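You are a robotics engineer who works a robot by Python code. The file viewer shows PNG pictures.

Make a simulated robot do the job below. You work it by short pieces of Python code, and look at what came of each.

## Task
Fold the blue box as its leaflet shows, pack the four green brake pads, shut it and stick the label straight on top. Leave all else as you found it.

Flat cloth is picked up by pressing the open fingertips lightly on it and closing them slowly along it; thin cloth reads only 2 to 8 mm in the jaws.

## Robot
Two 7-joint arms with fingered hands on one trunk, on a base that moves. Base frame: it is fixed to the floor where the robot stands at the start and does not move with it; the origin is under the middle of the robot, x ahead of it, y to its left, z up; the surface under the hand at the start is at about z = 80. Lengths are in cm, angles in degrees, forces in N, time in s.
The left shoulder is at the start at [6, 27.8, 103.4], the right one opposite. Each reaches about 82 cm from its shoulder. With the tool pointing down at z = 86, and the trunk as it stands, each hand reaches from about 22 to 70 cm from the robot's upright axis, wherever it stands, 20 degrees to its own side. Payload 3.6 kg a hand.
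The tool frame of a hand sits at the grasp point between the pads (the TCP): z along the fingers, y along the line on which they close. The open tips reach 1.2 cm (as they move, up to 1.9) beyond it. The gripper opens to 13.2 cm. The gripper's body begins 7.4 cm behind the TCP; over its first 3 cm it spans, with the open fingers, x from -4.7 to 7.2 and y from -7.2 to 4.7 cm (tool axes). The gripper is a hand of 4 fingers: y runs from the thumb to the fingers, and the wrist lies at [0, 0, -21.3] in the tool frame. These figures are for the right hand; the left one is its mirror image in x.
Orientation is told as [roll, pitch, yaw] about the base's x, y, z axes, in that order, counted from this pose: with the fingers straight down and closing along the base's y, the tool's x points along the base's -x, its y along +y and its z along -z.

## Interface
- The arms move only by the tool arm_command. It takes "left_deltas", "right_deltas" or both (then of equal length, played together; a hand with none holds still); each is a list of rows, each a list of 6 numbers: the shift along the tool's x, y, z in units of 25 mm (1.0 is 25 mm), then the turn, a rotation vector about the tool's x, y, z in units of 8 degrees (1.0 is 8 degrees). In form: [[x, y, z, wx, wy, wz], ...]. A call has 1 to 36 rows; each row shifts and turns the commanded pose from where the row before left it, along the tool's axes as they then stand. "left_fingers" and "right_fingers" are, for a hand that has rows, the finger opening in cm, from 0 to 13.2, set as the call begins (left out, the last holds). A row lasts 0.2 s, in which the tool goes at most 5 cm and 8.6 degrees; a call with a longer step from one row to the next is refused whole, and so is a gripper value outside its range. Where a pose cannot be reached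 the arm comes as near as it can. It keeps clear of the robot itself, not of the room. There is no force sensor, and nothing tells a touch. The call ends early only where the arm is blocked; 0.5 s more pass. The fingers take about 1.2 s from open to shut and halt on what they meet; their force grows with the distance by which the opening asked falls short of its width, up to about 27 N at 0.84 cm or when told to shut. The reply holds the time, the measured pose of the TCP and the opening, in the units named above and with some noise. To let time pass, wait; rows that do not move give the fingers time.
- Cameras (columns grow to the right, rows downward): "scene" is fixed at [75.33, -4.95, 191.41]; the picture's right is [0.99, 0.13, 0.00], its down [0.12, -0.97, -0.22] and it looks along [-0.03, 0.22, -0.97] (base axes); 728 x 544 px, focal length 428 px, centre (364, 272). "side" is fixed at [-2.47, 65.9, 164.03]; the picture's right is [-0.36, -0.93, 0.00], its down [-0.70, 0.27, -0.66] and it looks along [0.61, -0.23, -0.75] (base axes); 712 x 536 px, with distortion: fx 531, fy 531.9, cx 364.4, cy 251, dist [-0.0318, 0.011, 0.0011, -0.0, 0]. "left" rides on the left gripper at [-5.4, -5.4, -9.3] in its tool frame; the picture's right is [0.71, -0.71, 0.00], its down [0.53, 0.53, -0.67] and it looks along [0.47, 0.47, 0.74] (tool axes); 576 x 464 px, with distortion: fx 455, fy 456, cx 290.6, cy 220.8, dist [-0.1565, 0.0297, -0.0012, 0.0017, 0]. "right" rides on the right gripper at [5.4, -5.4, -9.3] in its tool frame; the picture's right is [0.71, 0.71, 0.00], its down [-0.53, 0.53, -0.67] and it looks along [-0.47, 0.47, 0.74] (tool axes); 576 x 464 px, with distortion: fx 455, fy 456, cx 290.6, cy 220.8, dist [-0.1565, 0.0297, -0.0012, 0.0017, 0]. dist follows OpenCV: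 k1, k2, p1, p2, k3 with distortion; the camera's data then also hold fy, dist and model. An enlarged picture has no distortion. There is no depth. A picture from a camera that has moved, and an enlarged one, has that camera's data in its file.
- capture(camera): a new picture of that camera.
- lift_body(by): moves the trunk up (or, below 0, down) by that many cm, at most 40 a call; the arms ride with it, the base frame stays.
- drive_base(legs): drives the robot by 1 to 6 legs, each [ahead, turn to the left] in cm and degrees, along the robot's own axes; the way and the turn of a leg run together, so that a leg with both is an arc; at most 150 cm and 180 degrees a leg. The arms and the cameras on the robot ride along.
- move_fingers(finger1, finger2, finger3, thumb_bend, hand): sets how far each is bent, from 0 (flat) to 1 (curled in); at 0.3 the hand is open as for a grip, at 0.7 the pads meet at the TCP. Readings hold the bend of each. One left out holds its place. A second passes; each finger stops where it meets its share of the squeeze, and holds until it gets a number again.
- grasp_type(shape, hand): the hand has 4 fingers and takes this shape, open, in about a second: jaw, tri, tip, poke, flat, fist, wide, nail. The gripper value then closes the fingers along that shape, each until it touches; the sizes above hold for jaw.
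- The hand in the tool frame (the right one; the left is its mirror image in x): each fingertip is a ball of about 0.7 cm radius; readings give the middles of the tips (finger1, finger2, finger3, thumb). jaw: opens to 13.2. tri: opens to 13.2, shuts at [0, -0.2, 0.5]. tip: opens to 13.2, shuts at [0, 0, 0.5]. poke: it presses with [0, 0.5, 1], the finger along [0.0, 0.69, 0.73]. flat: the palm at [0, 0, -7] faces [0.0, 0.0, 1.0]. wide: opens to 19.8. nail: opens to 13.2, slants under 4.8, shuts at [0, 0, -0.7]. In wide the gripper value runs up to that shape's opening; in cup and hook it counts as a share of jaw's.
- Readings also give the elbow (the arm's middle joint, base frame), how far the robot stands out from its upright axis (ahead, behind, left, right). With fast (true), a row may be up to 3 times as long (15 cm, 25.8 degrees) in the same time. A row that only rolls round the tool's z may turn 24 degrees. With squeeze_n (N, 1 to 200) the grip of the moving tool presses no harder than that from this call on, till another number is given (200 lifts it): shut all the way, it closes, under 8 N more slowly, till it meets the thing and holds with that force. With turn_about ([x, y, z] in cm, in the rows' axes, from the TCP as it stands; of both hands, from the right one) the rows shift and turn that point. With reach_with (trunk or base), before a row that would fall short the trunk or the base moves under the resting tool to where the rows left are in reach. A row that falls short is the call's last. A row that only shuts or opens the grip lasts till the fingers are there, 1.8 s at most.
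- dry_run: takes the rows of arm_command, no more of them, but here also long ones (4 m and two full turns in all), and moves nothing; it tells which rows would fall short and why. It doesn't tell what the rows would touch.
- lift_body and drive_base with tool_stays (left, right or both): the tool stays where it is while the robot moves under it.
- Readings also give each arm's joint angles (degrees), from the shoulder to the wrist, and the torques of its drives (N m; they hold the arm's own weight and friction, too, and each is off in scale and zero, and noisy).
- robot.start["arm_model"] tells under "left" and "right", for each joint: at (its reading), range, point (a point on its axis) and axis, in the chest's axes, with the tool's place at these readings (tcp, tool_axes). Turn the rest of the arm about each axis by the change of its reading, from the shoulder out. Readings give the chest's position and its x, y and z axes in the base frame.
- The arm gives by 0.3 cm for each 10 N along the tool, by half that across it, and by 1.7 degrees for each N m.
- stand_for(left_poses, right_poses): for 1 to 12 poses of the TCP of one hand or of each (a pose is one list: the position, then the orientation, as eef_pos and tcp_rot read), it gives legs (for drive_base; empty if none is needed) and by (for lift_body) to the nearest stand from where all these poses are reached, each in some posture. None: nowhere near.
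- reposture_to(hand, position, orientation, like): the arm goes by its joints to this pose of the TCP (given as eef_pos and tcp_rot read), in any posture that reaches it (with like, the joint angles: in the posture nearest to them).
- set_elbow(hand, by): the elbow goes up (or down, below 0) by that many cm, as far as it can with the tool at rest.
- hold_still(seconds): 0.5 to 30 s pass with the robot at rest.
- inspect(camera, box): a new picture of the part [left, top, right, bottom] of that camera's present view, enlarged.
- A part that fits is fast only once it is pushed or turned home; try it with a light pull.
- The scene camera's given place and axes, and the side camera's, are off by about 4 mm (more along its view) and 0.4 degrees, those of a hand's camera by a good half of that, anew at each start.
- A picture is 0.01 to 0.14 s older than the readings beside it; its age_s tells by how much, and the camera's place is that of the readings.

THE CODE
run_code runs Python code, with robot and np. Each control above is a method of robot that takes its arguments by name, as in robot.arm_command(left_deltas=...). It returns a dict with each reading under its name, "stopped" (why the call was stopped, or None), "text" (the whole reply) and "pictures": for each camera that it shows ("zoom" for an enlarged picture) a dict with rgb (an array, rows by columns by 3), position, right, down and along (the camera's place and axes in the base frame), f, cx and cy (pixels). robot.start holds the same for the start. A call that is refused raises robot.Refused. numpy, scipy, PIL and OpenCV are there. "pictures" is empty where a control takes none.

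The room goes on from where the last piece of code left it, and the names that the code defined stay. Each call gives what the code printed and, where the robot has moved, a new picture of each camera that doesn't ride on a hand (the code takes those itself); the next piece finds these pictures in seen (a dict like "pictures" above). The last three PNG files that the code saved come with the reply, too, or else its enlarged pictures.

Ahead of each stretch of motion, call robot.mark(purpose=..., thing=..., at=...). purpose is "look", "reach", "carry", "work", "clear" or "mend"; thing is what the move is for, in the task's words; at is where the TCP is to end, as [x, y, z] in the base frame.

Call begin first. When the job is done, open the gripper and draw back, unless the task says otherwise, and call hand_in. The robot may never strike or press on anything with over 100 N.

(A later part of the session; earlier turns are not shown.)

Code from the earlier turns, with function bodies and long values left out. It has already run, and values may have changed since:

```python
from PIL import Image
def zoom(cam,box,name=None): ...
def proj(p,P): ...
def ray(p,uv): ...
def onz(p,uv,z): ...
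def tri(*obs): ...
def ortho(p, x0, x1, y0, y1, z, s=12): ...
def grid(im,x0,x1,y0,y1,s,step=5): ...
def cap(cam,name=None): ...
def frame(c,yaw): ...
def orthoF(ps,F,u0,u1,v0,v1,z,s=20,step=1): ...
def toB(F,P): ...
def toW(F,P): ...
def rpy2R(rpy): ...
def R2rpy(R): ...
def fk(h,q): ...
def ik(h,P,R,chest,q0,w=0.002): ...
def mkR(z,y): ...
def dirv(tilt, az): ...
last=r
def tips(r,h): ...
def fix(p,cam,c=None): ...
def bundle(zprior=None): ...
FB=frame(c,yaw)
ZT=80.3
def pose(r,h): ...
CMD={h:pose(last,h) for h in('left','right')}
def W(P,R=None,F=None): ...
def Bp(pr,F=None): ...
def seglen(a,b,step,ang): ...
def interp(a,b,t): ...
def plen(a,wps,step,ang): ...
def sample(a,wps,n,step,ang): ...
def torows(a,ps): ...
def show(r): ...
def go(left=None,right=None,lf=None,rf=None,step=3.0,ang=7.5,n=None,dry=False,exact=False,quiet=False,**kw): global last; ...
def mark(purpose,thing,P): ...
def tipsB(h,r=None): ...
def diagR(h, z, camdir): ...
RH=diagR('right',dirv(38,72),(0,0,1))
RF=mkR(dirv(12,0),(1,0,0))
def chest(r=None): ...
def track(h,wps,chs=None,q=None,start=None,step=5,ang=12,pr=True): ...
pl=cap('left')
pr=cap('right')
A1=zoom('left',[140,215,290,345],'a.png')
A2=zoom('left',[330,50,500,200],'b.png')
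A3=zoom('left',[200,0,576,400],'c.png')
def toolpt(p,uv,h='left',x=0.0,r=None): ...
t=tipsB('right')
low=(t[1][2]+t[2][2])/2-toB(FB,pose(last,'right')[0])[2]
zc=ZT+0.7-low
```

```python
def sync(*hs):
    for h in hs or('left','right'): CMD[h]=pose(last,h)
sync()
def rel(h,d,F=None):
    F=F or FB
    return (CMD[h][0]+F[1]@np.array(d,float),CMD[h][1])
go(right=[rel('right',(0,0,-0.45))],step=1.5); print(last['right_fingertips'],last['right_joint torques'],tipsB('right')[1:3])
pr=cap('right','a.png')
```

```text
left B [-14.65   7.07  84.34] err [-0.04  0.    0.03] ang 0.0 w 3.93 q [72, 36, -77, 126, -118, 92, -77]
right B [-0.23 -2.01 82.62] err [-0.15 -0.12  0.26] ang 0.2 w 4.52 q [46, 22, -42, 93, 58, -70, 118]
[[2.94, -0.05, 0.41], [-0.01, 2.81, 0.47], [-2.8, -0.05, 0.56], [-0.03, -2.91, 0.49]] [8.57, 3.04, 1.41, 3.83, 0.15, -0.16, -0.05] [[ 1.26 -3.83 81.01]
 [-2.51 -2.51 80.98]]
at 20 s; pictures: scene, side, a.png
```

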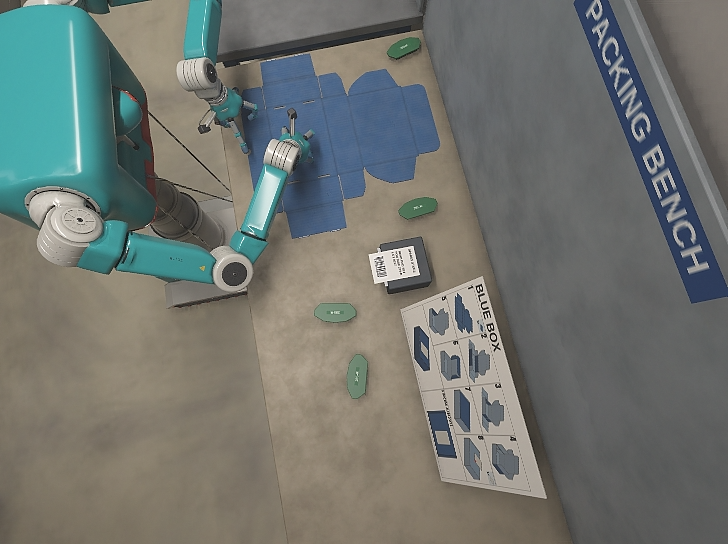

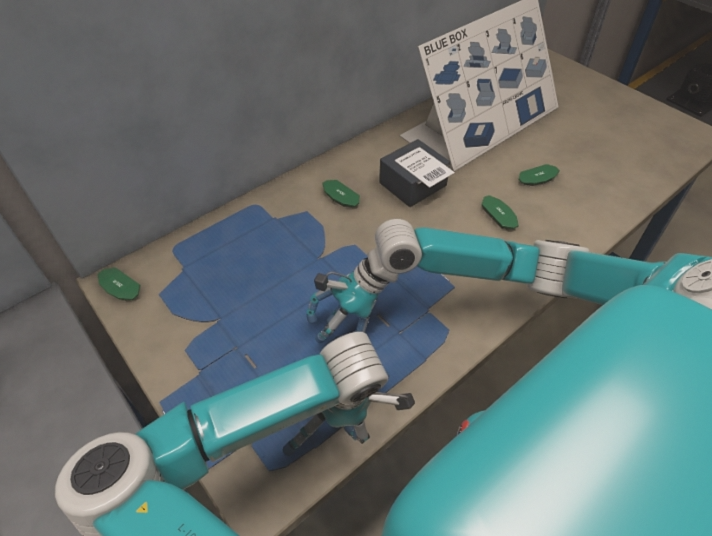

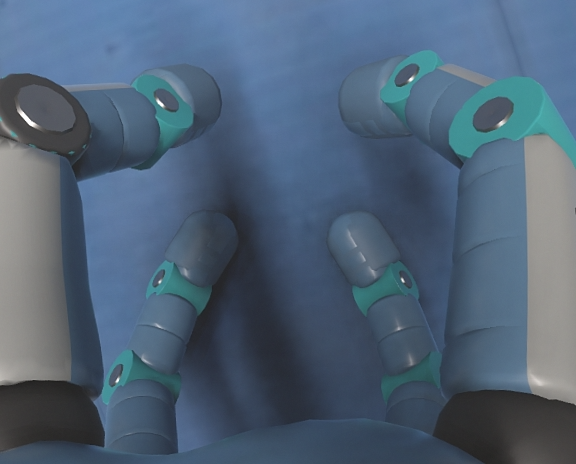

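```python
def info(h):
    print(h,'tips',tipsB(h).tolist().__repr__() if 0 else np.round(tipsB(h),2).tolist(),'tool',last[h+'_fingertips'],'tq',last[h+'_joint torques'])
mark('reach','blue box front wall',rel('left',(0.2,0,-3.5))[0])
go(left=[rel('left',(0.3,0,-3.2))],step=1.5); info('left')
go(left=[rel('left',(0,0,-0.35))],step=1.5); info('left')
A2=zoom('left',[290,30,500,220],'a.png')
```

```text
left B [-14.47   6.95  80.98] err [-0.16 -0.11 -0.13] ang 0.0 w 3.93 q [69, 35, -80, 123, -122, 90, -78]
right B [-0.22 -2.02 82.61] err [-0.14 -0.13  0.25] ang 0.2 w 4.56 q [46, 22, -42, 93, 58, -70, 118]
left tips [[-14.61, -2.38, 81.72], [-11.93, 6.94, 82.14], [-14.66, 16.37, 81.71], [-17.2, 6.89, 81.02]] tool [[-9.33, 0.02, -0.77], [-0.01, 2.73, -0.6], [9.42, -0.04, -0.74], [-0.06, -2.66, -0.62]] tq [10.3, 3.74, 7.49, 2.13, 0.02, 0.16, 0.13]
left B [-14.36   6.92  80.66] err [-0.05 -0.14 -0.1 ] ang 0.0 w 3.93 q [69, 35, -80, 123, -123, 89, -78]
right B [-0.23 -2.01 82.64] err [-0.15 -0.12  0.28] ang 0.2 w 4.55 q [46, 22, -42, 93, 58, -70, 118]
left tips [[-14.51, -2.41, 81.4], [-11.82, 6.91, 81.82], [-14.55, 16.34, 81.39], [-17.09, 6.87, 80.7]] tool [[-9.33, 0.02, -0.77], [-0.01, 2.73, -0.6], [9.42, -0.04, -0.74], [-0.06, -2.66, -0.62]] tq [11.05, 4.28, 7.75, 1.68, 0.06, 0.08, 0.02]
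at 22 s; pictures: scene, side, a.png
```

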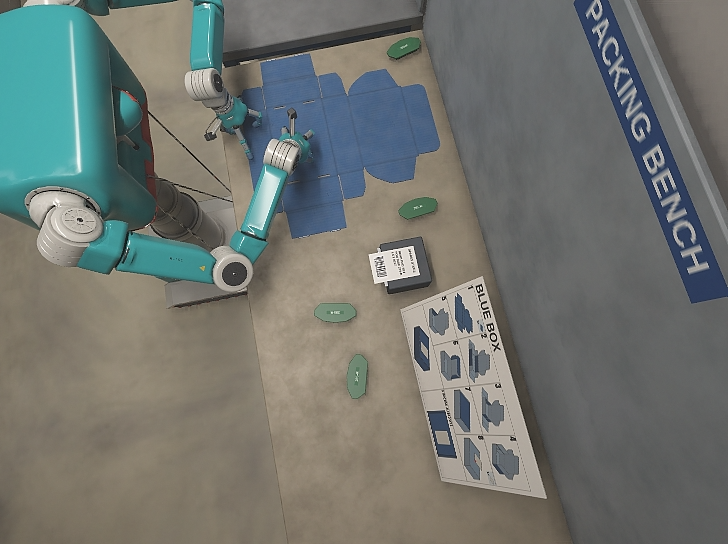

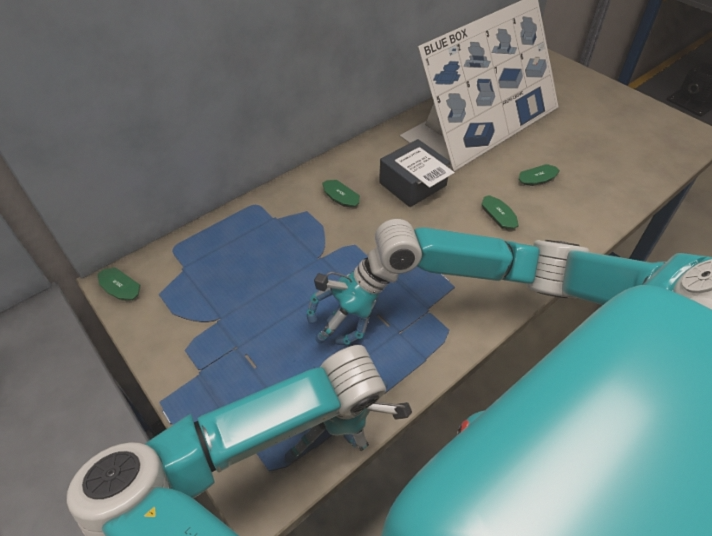

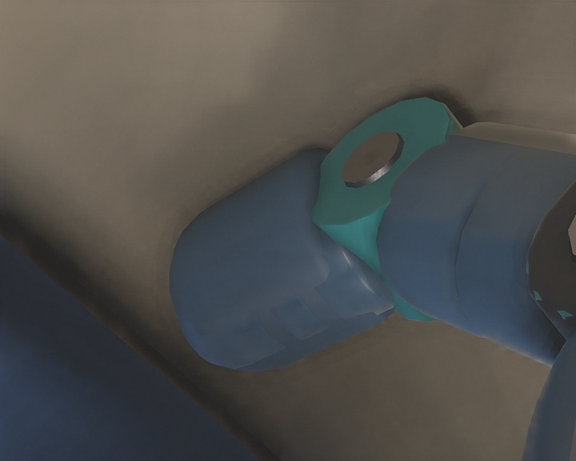

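```python
sync('left')
go(left=[rel('left',(0.15,0,-0.25))],step=1.5); info('left')
A2=zoom('left',[290,30,500,220],'a.png')
```

```text
left B [-14.16   6.87  80.44] err [ 0.06 -0.05  0.03] ang 0.0 w 3.95 q [69, 35, -80, 122, -123, 89, -78]
right B [-0.05 -1.88 82.7 ] err [0.03 0.01 0.34] ang 0.2 w 4.51 q [46, 22, -42, 93, 58, -70, 118]
left tips [[-14.3, -2.46, 81.18], [-11.61, 6.86, 81.6], [-14.35, 16.29, 81.17], [-16.82, 6.9, 80.61]] tool [[-9.33, 0.02, -0.77], [-0.01, 2.73, -0.6], [9.42, -0.04, -0.74], [0.02, -2.57, -0.73]] tq [9.92, 4.57, 6.35, 0.78, -0.03, 0.12, 0.01]
at 22 s; pictures: scene, side, a.png
```

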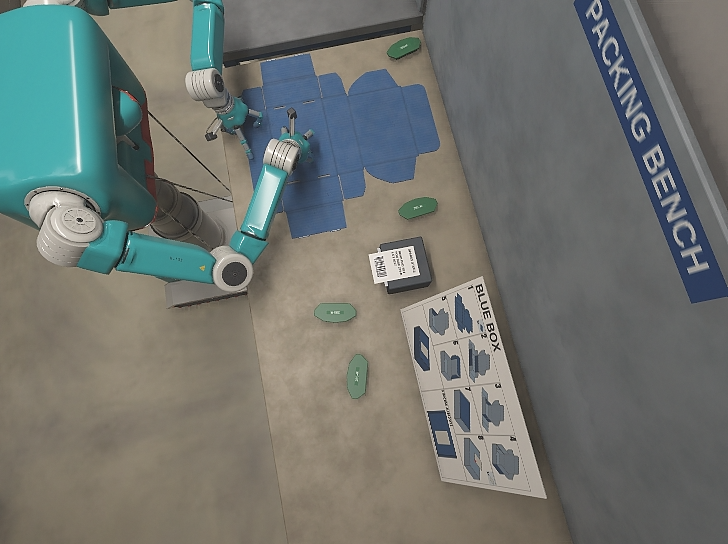

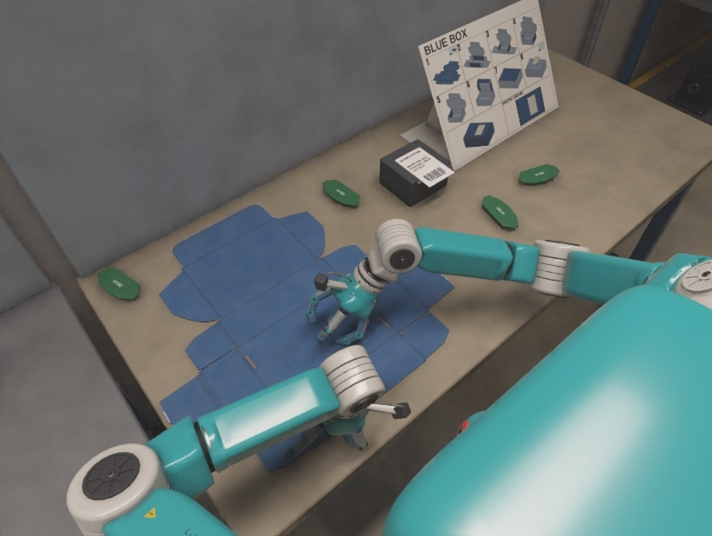

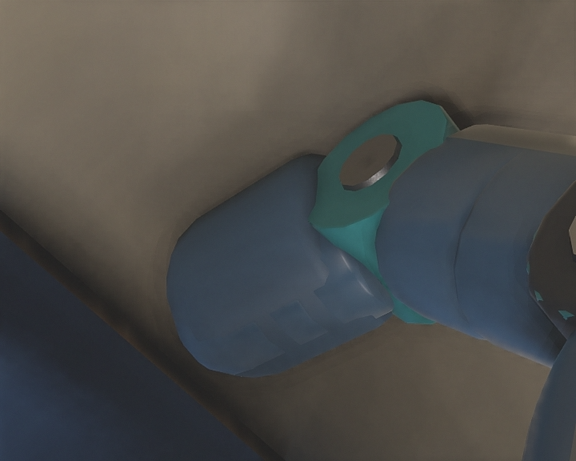

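```python
mark('work','blue box front wall',W((-3,7,87),RF)[0])
go(left=[rel('left',(0.95,0,0))],step=0.5); info('left')
A1=zoom('left',[290,30,500,220],'a.png')
go(left=[rel('left',(0.2,0,1.3))],step=0.5); info('left')
A2=zoom('left',[290,30,500,220],'b.png')
pl=cap('left','c.png')
```

```text
left B [-13.37   7.03  80.49] err [-0.11  0.1   0.08] ang 0.1 w 3.96 q [69, 35, -80, 121, -122, 88, -80]
right B [-0.05 -1.84 82.7 ] err [0.04 0.05 0.34] ang 0.2 w 4.59 q [46, 22, -42, 93, 58, -70, 118]
left tips [[-13.52, -2.3, 81.25], [-10.83, 7.02, 81.65], [-13.56, 16.45, 81.21], [-16.04, 7.05, 80.67]] tool [[-9.33, 0.02, -0.77], [-0.01, 2.73, -0.6], [9.42, -0.04, -0.74], [0.02, -2.57, -0.73]] tq [10.41, 4.41, 6.39, 1.47, -0.13, 0.09, 0.04]
left B [-13.09   7.04  81.75] err [-0.03  0.11  0.04] ang 0.1 w 3.96 q [70, 36, -79, 121, -121, 89, -80]
right B [-0.04 -1.85 82.74] err [0.04 0.04 0.38] ang 0.2 w 4.59 q [46, 22, -42, 93, 58, -70, 118]
left tips [[-13.24, -2.29, 82.49], [-10.55, 7.02, 82.92], [-13.29, 16.46, 82.48], [-15.86, 7.05, 81.83]] tool [[-9.33, 0.02, -0.77], [-0.01, 2.73, -0.6], [9.42, -0.04, -0.74], [0.01, -2.68, -0.67]] tq [10.55, 4.29, 7.35, 1.99, 0.07, 0.16, 0.11]
at 24 s; pictures: scene, side, a.png, b.png, c.png
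```

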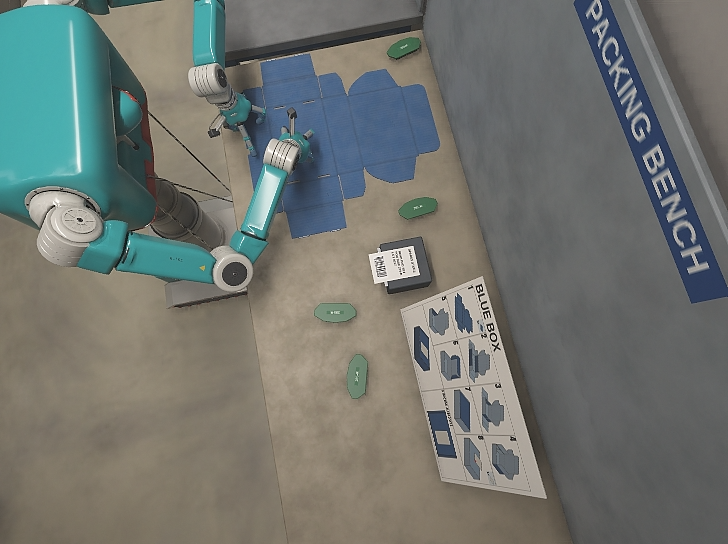

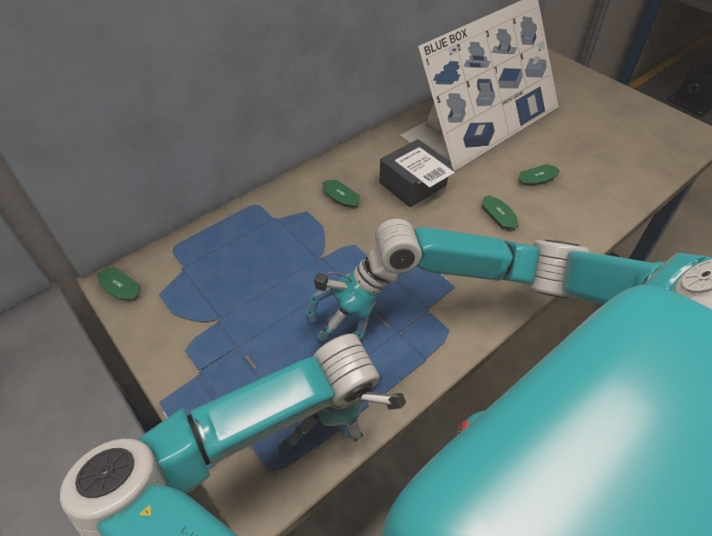

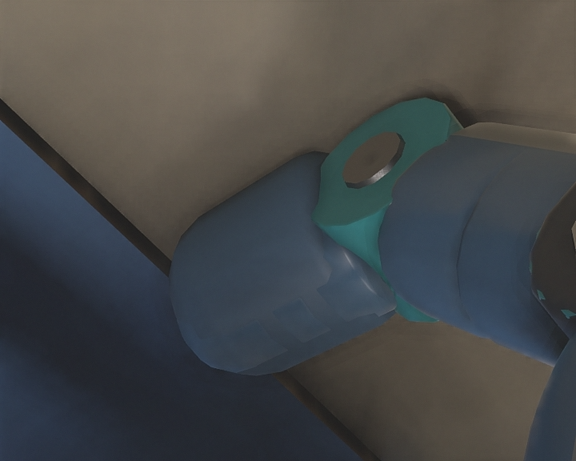

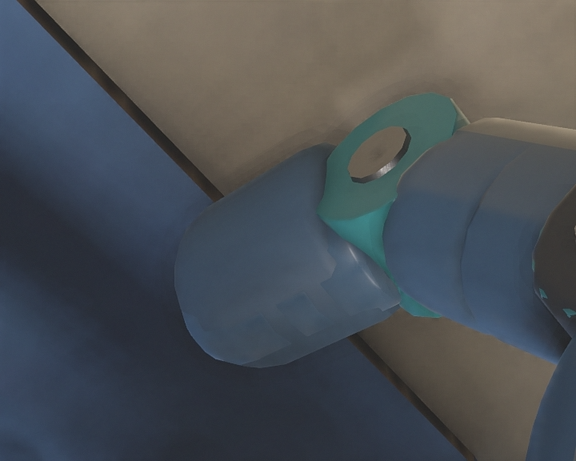

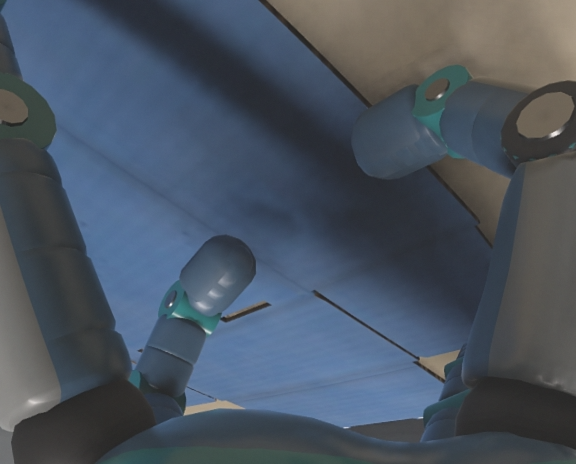

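```python
for z in(80.0,80.15,80.3):
    print(z,[toB(FB,onz(A1,uv,z)).round(2) for uv in[(0,122),(150,268),(350,455)]],[toB(FB,onz(A2,uv,z)).round(2) for uv in[(22,5),(200,193),(455,455)]],[toB(FB,onz(A3,uv,z)).round(2) for uv in[(150,12),(359,218)]])
print('bottom',[toB(FB,onz(A1,uv,80.0)).round(2) for uv in[(0,98),(165,258),(378,458)]])
print(*tri((A3,(217,292)),(pl,(315,291))), toB(FB,tri((A3,(217,292)),(pl,(315,291)))[0]))
print(toB(FB,tri((A3,(359,218)),(pl,(478,224)))[0]))
```

```text
80.0 [array([-15.67,   4.21,  80.  ]), array([-15.63,   6.36,  80.  ]), array([-15.64,   9.97,  80.  ])] [array([-15.57,   4.06,  80.  ]), array([-15.53,   6.85,  80.  ]), array([-15.52,  12.31,  80.  ])] [array([-15.52,   2.91,  80.  ]), array([-15.57,  12.34,  80.  ])]
80.15 [array([-15.76,   4.16,  80.15]), array([-15.72,   6.28,  80.15]), array([-15.73,   9.82,  80.15])] [array([-15.64,   4.02,  80.15]), array([-15.6 ,   6.77,  80.15]), array([-15.59,  12.14,  80.15])] [array([-15.6 ,   2.9 ,  80.15]), array([-15.65,  12.21,  80.15])]
80.3 [array([-15.85,   4.11,  80.3 ]), array([-15.81,   6.19,  80.3 ]), array([-15.82,   9.67,  80.3 ])] [array([-15.71,   3.99,  80.3 ]), array([-15.67,   6.69,  80.3 ]), array([-15.67,  11.98,  80.3 ])] [array([-15.67,   2.88,  80.3 ]), array([-15.72,  12.07,  80.3 ])]
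bottom [array([-15.85,   4.04,  80.  ]), array([-15.84,   6.36,  80.  ]), array([-15.87,  10.2 ,  80.  ])]
[36.09 63.54 80.92] [0.07, 0.07] [-9.27 11.81 80.92]
[-16.29  11.06  81.45]
at 24 s; pictures: none, as the robot has not moved
```

```python
TH=np.array([0,-2.67,-0.65])
def tipPose(P,R,off,F=None): return W(np.array(P,float)-R@off,R,F)
RF=mkR(dirv(8,0),(1,0,0))
sync('left')
mark('mend','blue box front wall',tipPose((-15.7,7,80.6),RF,TH)[0])
go(left=[tipPose((-16.7,7,81.4),RF,TH),tipPose((-16.7,7,80.6),RF,TH)],step=0.7); info('left')
go(left=[tipPose((-15.65,7,80.6),RF,TH)],step=0.4); info('left'); info('right')
A1=zoom('left',[290,30,500,220],'a.png')
pl=cap('left','c.png')
```

```text
left B [-13.83   7.03  80.38] err [0.14 0.03 0.05] ang 0.1 w 3.97 q [69, 35, -79, 119, -118, 87, -82]
right B [ 0.03 -1.96 82.83] err [ 0.11 -0.07  0.47] ang 0.2 w 4.53 q [46, 22, -42, 93, 58, -70, 118]
left tips [[-13.9, -2.3, 81.15], [-11.21, 7.02, 81.35], [-13.98, 16.45, 81.11], [-16.58, 7.03, 80.67]] tool [[-9.33, 0.02, -0.77], [-0.01, 2.73, -0.6], [9.42, -0.04, -0.74], [0.01, -2.68, -0.67]] tq [10.89, 4.37, 7.33, 2.13, 0.05, 0.06, 0.07]
left B [-13.01   6.91  80.39] err [-0.09 -0.09  0.06] ang 0.3 w 4.04 q [69, 35, -79, 117, -117, 87, -84]
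right B [ 0.02 -1.96 82.83] err [ 0.1  -0.07  0.47] ang 0.3 w 4.57 q [46, 22, -42, 93, 58, -70, 118]
left tips [[-13.11, -2.42, 81.16], [-10.38, 6.9, 81.35], [-13.13, 16.33, 81.12], [-15.99, 6.89, 80.71]] tool [[-9.33, 0.02, -0.77], [-0.01, 2.73, -0.6], [9.42, -0.04, -0.74], [-0.03, -2.91, -0.72]] tq [11.71, 4.82, 8.38, -0.03, -0.49, -0.18, 0.05]
right tips [[2.55, -0.76, 83.82], [1.58, -3.91, 81.09], [-2.44, -2.63, 81.15], [-1.38, 0.49, 83.7]] tool [[2.94, -0.05, 0.41], [-0.06, 3.0, 0.51], [-3.02, -0.01, 0.45], [-0.03, -2.91, 0.49]] tq [7.36, 2.27, 0.06, 4.02, 0.12, -0.38, -0.01]
at 26 s; pictures: scene, side, a.png, c.png
```

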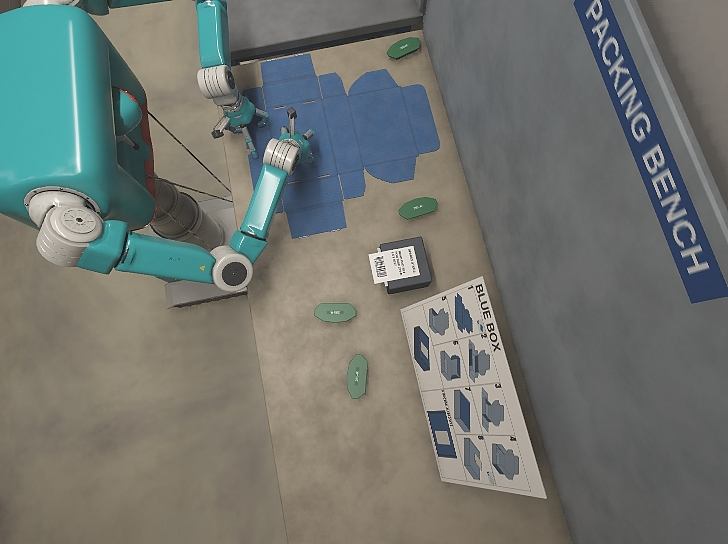

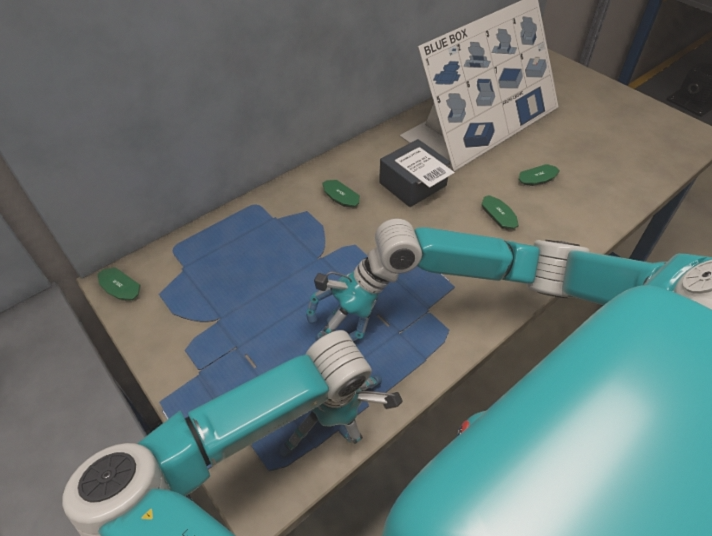

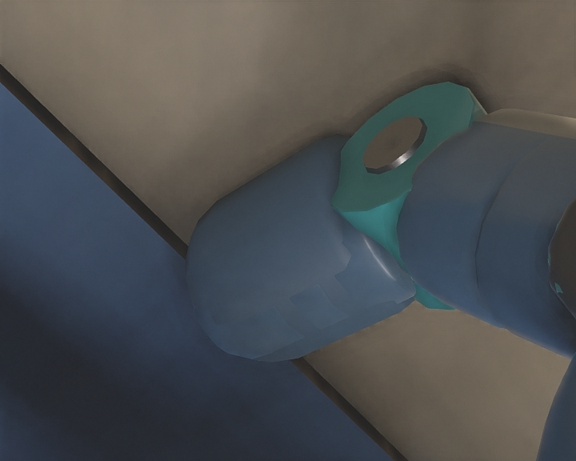

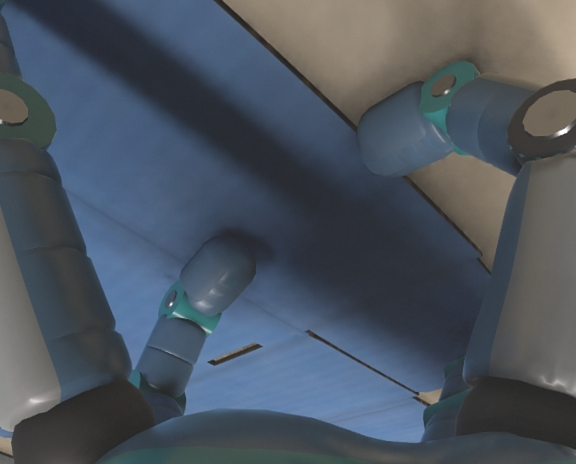

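```python
def arcF(th,r,n):
    t=np.radians(th); return np.array([-8.1-r*np.cos(t)+n*np.sin(t),7,80.15+r*np.sin(t)+n*np.cos(t)])
mark('work','blue box front wall',W((-3,7,87),RF)[0])
go(left=[tipPose(arcF(t,7.55,0.45),RF,TH) for t in(3,6,10,15)],step=0.5); info('left')
A1=zoom('left',[290,30,500,220],'a.png')
pl=cap('left','c.png')
```

```text
left B [-12.4    6.99  82.15] err [ 0.14 -0.01 -0.12] ang 0.1 w 3.94 q [71, 36, -77, 118, -115, 88, -84]
right B [ 0.06 -1.95 82.83] err [ 0.15 -0.06  0.47] ang 0.3 w 4.58 q [46, 22, -42, 93, 58, -70, 118]
left tips [[-12.49, -2.54, 82.94], [-9.78, 6.98, 83.12], [-12.5, 16.48, 82.94], [-15.06, 7.0, 82.47]] tool [[-9.53, 0.02, -0.78], [-0.01, 2.73, -0.6], [9.49, 0.01, -0.81], [0.01, -2.59, -0.68]] tq [10.91, 4.21, 7.61, 1.47, 0.09, 0.14, 0.01]
at 27 s; pictures: scene, side, a.png, c.png
```

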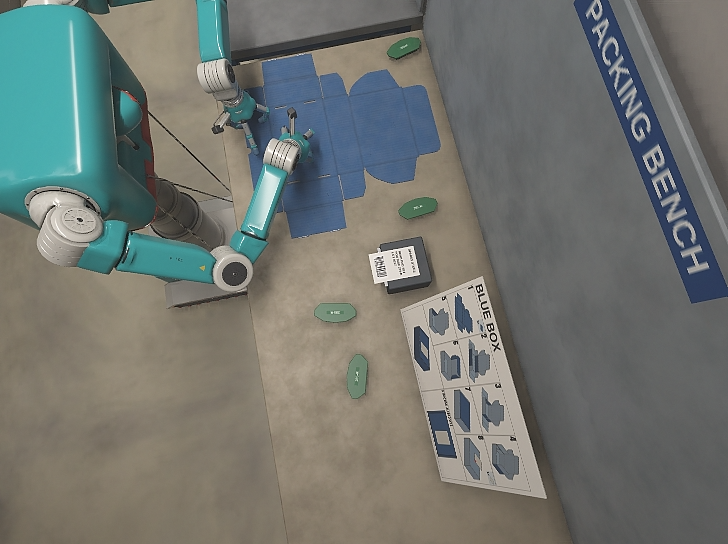

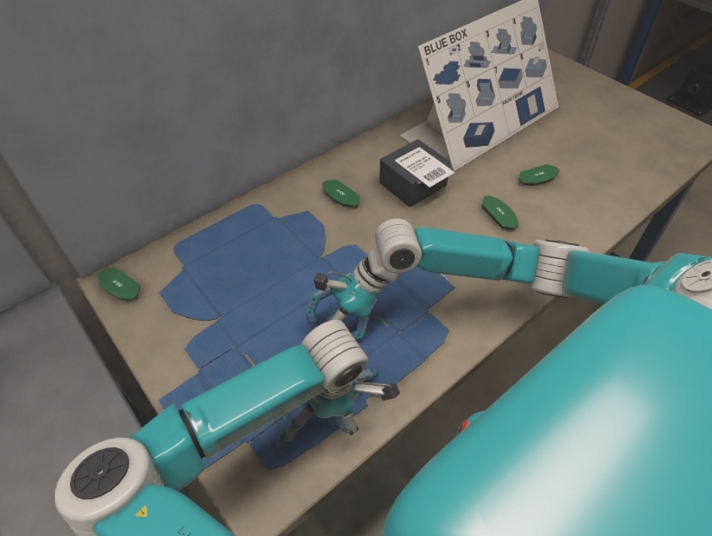

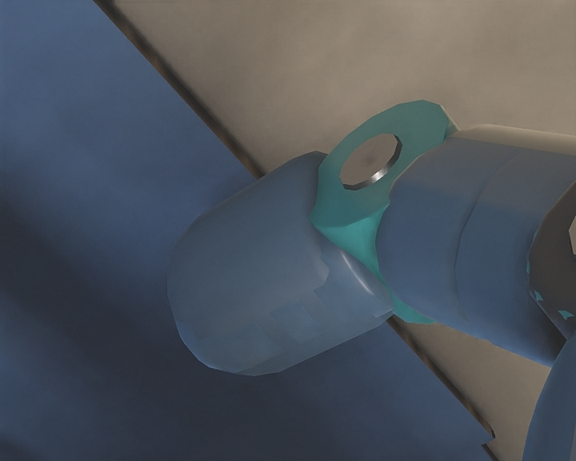

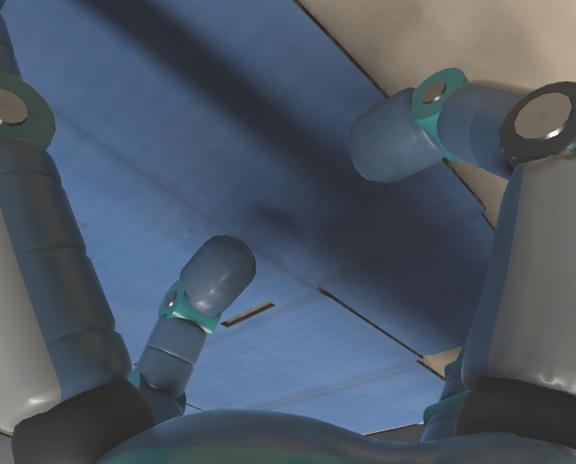

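```python
for z in(80.3,80.6):
    print(z,[toB(FB,onz(A1,uv,z)).round(2) for uv in[(97,3),(250,170),(490,440)]],toB(FB,onz(pl,(320,289),z)))
S1=fix(zoom('scene',[225,30,455,250]),'scene')
D1b=fix(zoom('side',[140,190,470,490],'b.png'),'side')
b=(-20,42,-32,32)
Image.fromarray(grid(orthoF([S1],FB,*b,ZT,14),*b,14)).save('a.png')
zoom('side',[250,380,400,490],'c.png');
```

```text
80.3 [array([-15.53,   4.6 ,  80.3 ]), array([-15.51,   7.11,  80.3 ]), array([-15.41,  12.62,  80.3 ])] [-8.27 12.56 80.3 ]
80.6 [array([-15.63,   4.52,  80.6 ]), array([-15.62,   6.96,  80.6 ]), array([-15.51,  12.3 ,  80.6 ])] [-8.58 12.25 80.6 ]
at 27 s; pictures: b.png, a.png, c.png
```

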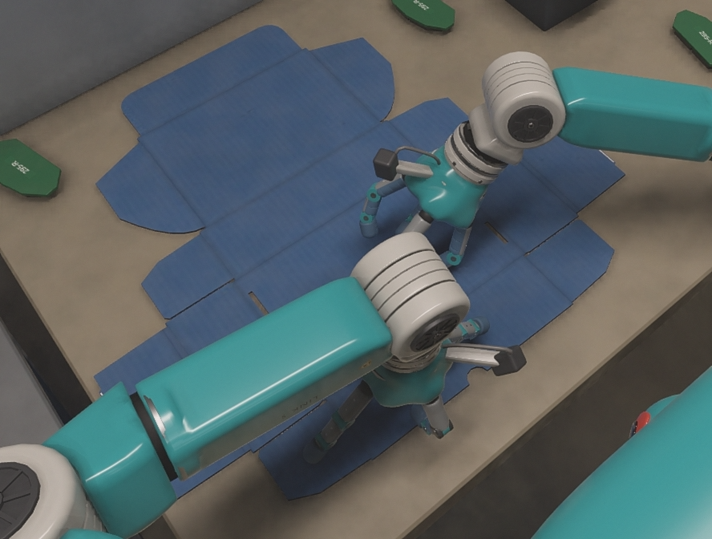

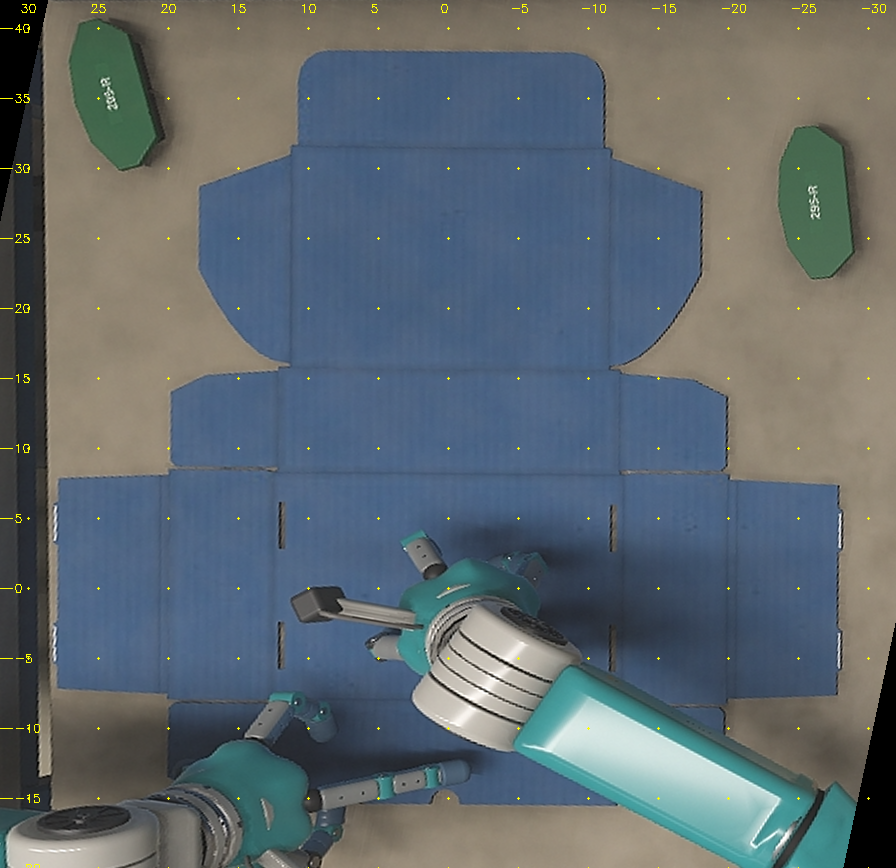

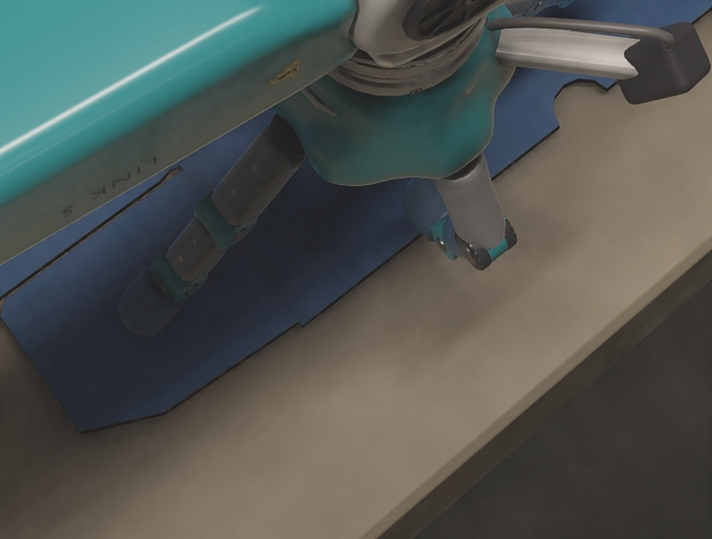

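```python
mark('mend','blue box front wall',tipPose((-15.7,7,80.4),RF,TH)[0])
r=robot.move_fingers(finger1=0.0,finger2=0.0,finger3=0.0,hand='left'); last=r
print(r['left_bend'],r['left_fingertips'],r['left_shape']); info('left')
pl=cap('left','c.png')
zoom('scene',[195,85,300,175],'a.png');
```

```text
[0.0, 0.36, 0.0, 0.47] [[-9.96, 0.0, -1.22], [-0.04, 6.4, -0.23], [9.79, 0.03, -1.11], [0.01, -2.59, -0.68]] fingers
left tips [[-12.59, -2.98, 83.34], [-6.11, 6.94, 83.24], [-12.53, 16.77, 83.23], [-15.07, 6.99, 82.45]] tool [[-9.96, 0.0, -1.22], [-0.04, 6.4, -0.23], [9.79, 0.03, -1.11], [0.01, -2.59, -0.68]] tq [11.06, 3.85, 7.48, 1.64, 0.02, 0.05, 0.06]
at 28 s; pictures: scene, side, c.png, a.png
```

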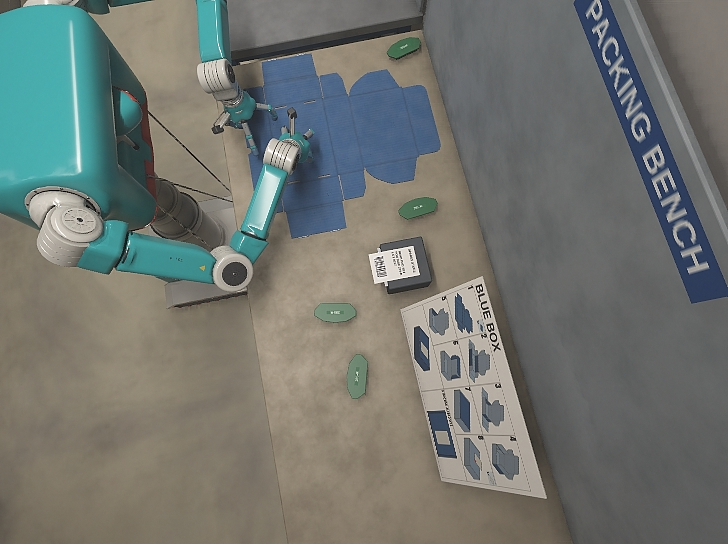

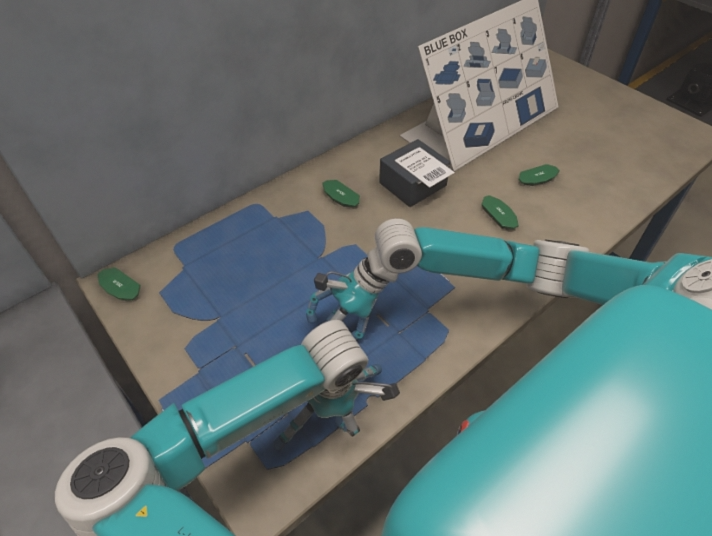

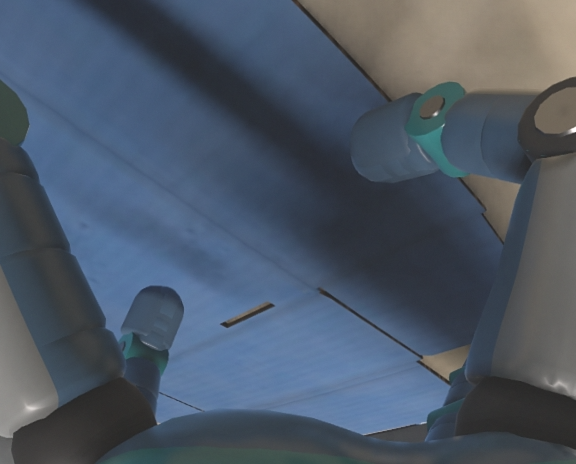

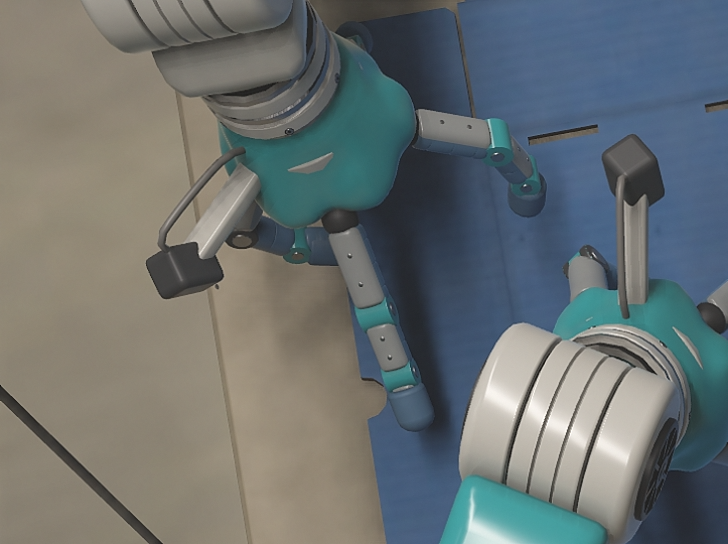

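```python
r=robot.hold_still(seconds=0.5); last=r
print(r['left_bend'],r['left_fingertips'])
pl=cap('left','c.png')
for uv in [(432,107),(566,103)]: print(toolpt(pl,uv,x=-0.85))
```

```text
[0.0, 0.29, 0.0, 0.46] [[-9.96, 0.0, -1.22], [0.01, 7.33, -0.09], [10.01, 0.05, -1.38], [0.01, -2.59, -0.68]]
[-0.85 -4.48 -2.09]
[-0.85 -6.13 -4.06]
at 28 s; pictures: scene, side, c.png
```

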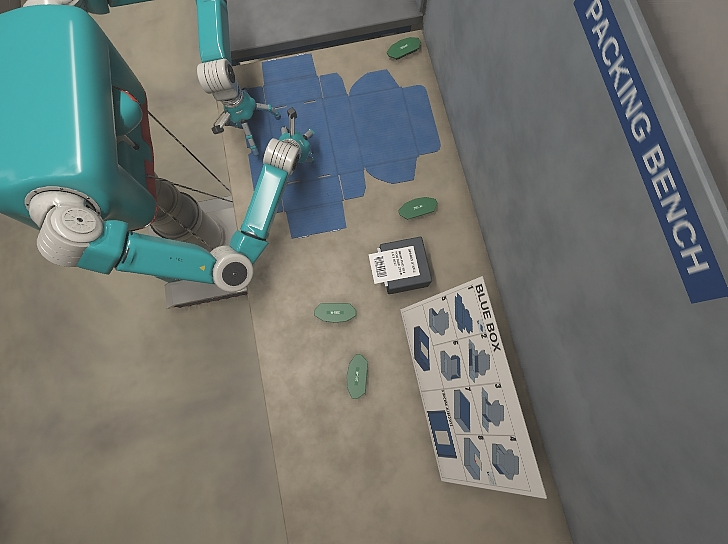

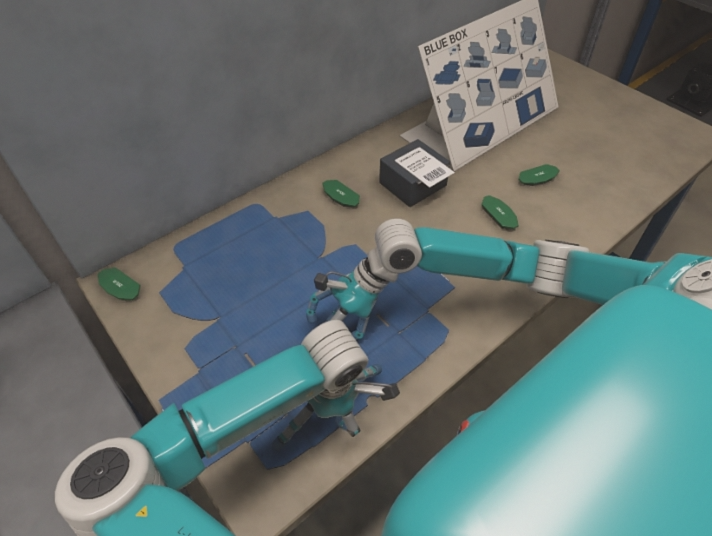

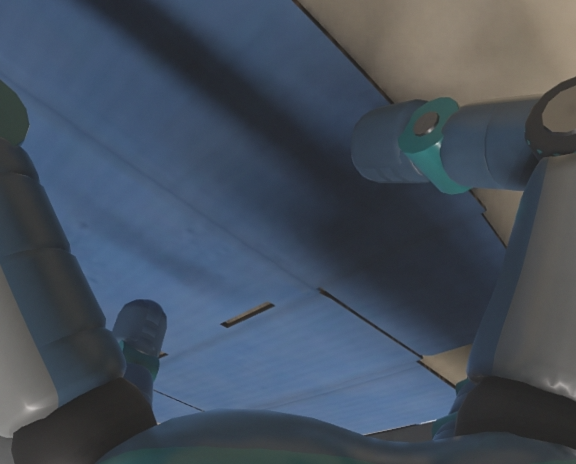

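```python
sync('left')
RF=mkR(dirv(10,0),(1,0,0))
TH=np.array([0,-2.95,-0.65])
go(left=[tipPose((-16.9,7,82.4),RF,TH)],lf=4.5,n=6); info('left'); print(last['left_shape'],last['left_bend'])
pl=cap('left','c.png')
```

```text
left B [-13.89   6.94  82.42] err [-0.01 -0.06  0.15] ang 0.2 w 4.82 q [71, 36, -78, 122, -118, 89, -80]
right B [ 0.02 -1.95 82.78] err [ 0.11 -0.06  0.42] ang 0.2 w 4.55 q [46, 22, -42, 93, 58, -70, 118]
left tips [[-14.05, -2.69, 83.42], [-11.06, 6.92, 83.61], [-14.05, 16.42, 83.2], [-17.04, 6.86, 82.47]] tool [[-9.63, 0.01, -0.98], [-0.02, 2.99, -0.69], [9.48, -0.02, -0.83], [-0.08, -3.1, -0.59]] tq [10.58, 3.63, 7.46, 1.96, 0.01, 0.17, 0.1]
nail [0.04, 0.6, 0.06, 0.47]
at 30 s; pictures: scene, side, c.png
```

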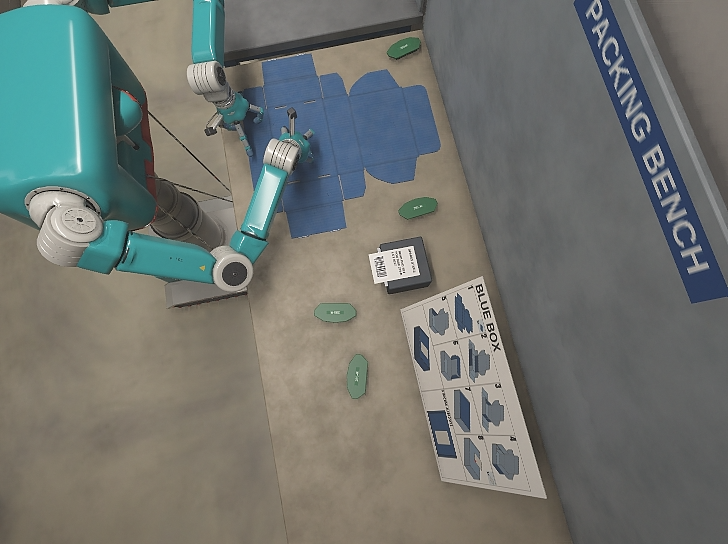

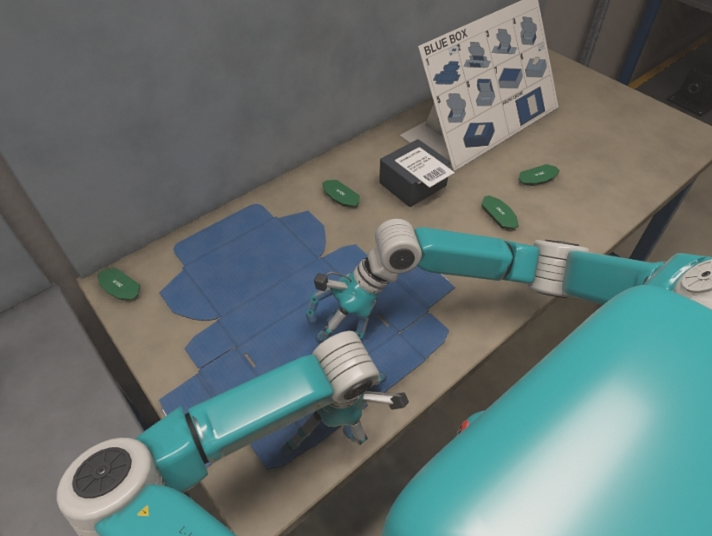

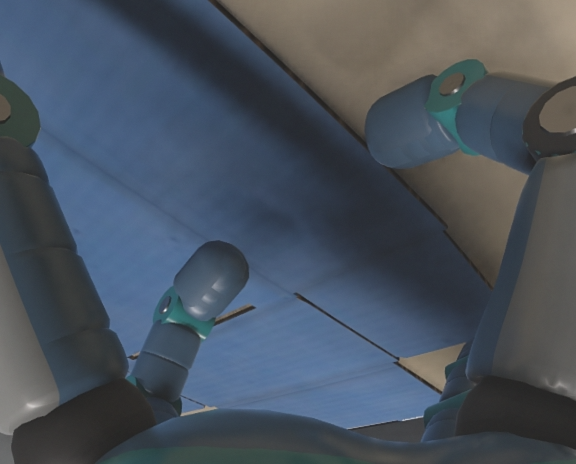

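```python
B0=zoom('left',[330,120,500,290],'b.png')
sync('left')
TH=np.array([0,-3.0,-0.63])
go(left=[tipPose((-16.9,7,80.35),RF,TH)],step=0.7); info('left')
go(left=[tipPose((-15.6,7,80.35),RF,TH)],step=0.35); info('left'); info('right')
A1=zoom('left',[290,30,500,220],'a.png')
pl=cap('left','c.png')
```

```text
left B [-13.76   7.06  80.45] err [0.07 0.06 0.2 ] ang 0.4 w 4.71 q [69, 36, -80, 120, -120, 87, -81]
right B [-0.05 -1.87 82.8 ] err [0.04 0.02 0.44] ang 0.2 w 4.55 q [46, 22, -42, 93, 58, -70, 118]
left tips [[-13.92, -2.39, 81.27], [-11.02, 7.05, 81.66], [-13.93, 16.7, 81.36], [-16.73, 7.04, 80.74]] tool [[-9.45, -0.02, -0.8], [-0.01, 2.91, -0.74], [9.64, -0.01, -0.96], [-0.02, -2.88, -0.78]] tq [10.29, 3.58, 5.92, 0.67, -0.11, 0.04, 0.14]
left B [-12.78   7.    80.42] err [-0.24  0.    0.17] ang 0.6 w 4.72 q [70, 36, -79, 118, -119, 86, -83]
right B [-0.06 -1.91 82.85] err [ 0.03 -0.02  0.49] ang 0.3 w 4.43 q [46, 22, -42, 93, 58, -70, 118]
left tips [[-12.97, -2.44, 81.26], [-10.03, 6.99, 81.63], [-12.91, 16.65, 81.31], [-15.87, 7.03, 80.66]] tool [[-9.45, -0.02, -0.8], [-0.01, 2.91, -0.74], [9.64, -0.01, -0.96], [0.01, -3.01, -0.75]] tq [10.08, 4.25, 5.65, -0.74, -0.46, -0.03, 0.05]
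right tips [[2.47, -0.71, 83.84], [1.51, -3.74, 81.17], [-2.41, -2.48, 81.16], [-1.46, 0.54, 83.72]] tool [[2.94, -0.05, 0.41], [0.01, 2.89, 0.54], [-2.9, -0.02, 0.54], [-0.03, -2.91, 0.49]] tq [8.58, 1.9, 0.65, 3.63, 0.12, -0.26, 0.02]
at 33 s; pictures: scene, side, b.png, a.png, c.png
```

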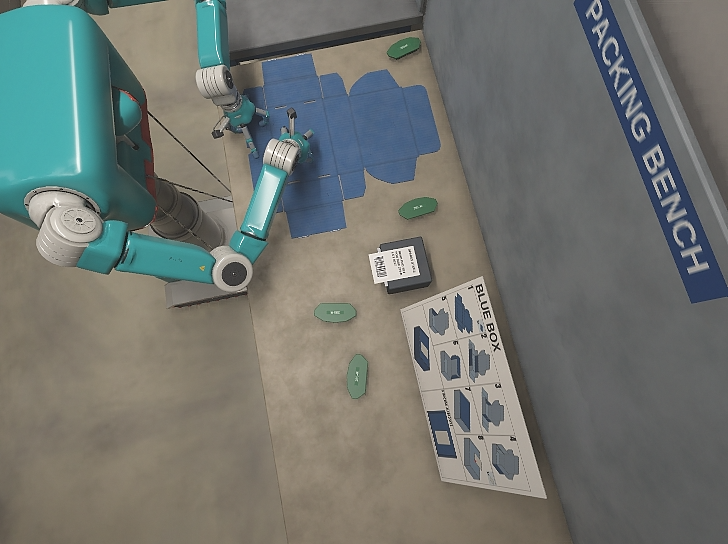

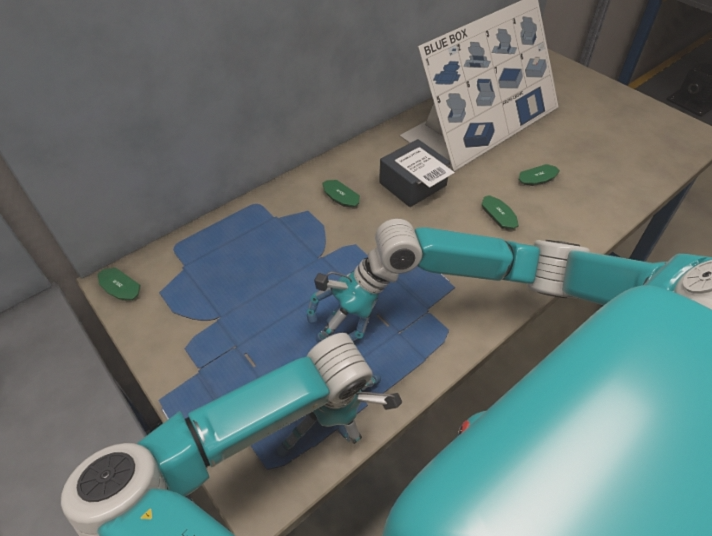

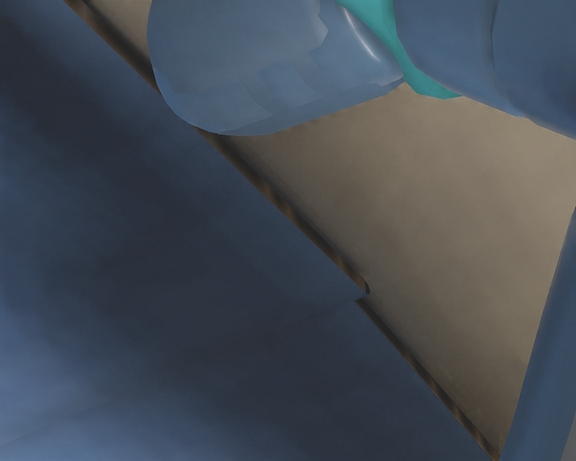

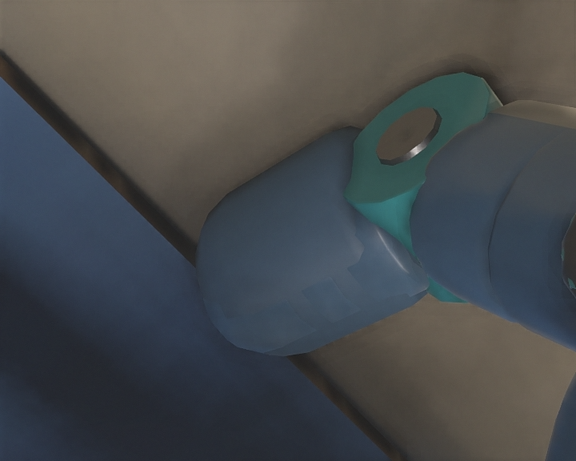

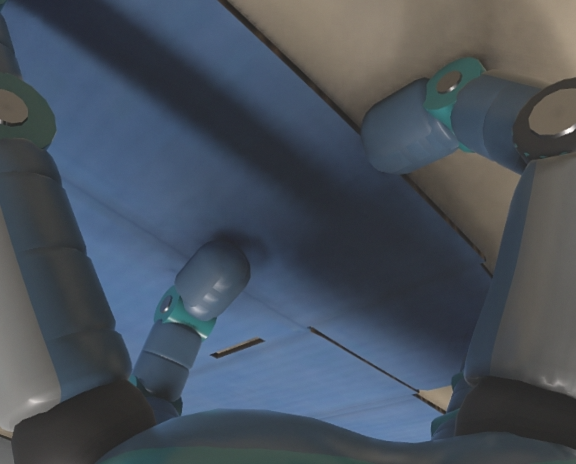

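```python
mark('work','blue box front wall',W((-3,7,87),RF)[0])
go(left=[tipPose((-15.55,7,81.3),RF,TH)],step=0.25); info('left')
A1=zoom('left',[290,30,500,220],'a.png')
pl=cap('left','c.png')
zoom('side',[250,380,400,490],'b.png');
```

```text
left B [-12.53   7.12  81.07] err [-0.04  0.12 -0.13] ang 0.2 w 4.24 q [70, 36, -79, 119, -119, 87, -82]
right B [-0.03 -1.88 82.8 ] err [0.06 0.01 0.44] ang 0.2 w 4.54 q [46, 22, -42, 93, 58, -70, 118]
left tips [[-12.71, -2.33, 81.87], [-9.79, 7.1, 82.3], [-12.68, 16.76, 82.0], [-15.54, 7.15, 81.14]] tool [[-9.45, -0.02, -0.8], [-0.01, 2.91, -0.74], [9.64, -0.01, -0.96], [0.03, -2.96, -0.59]] tq [11.01, 4.16, 7.81, 1.68, 0.1, 0.05, 0.03]
at 34 s; pictures: scene, side, a.png, c.png, b.png
```

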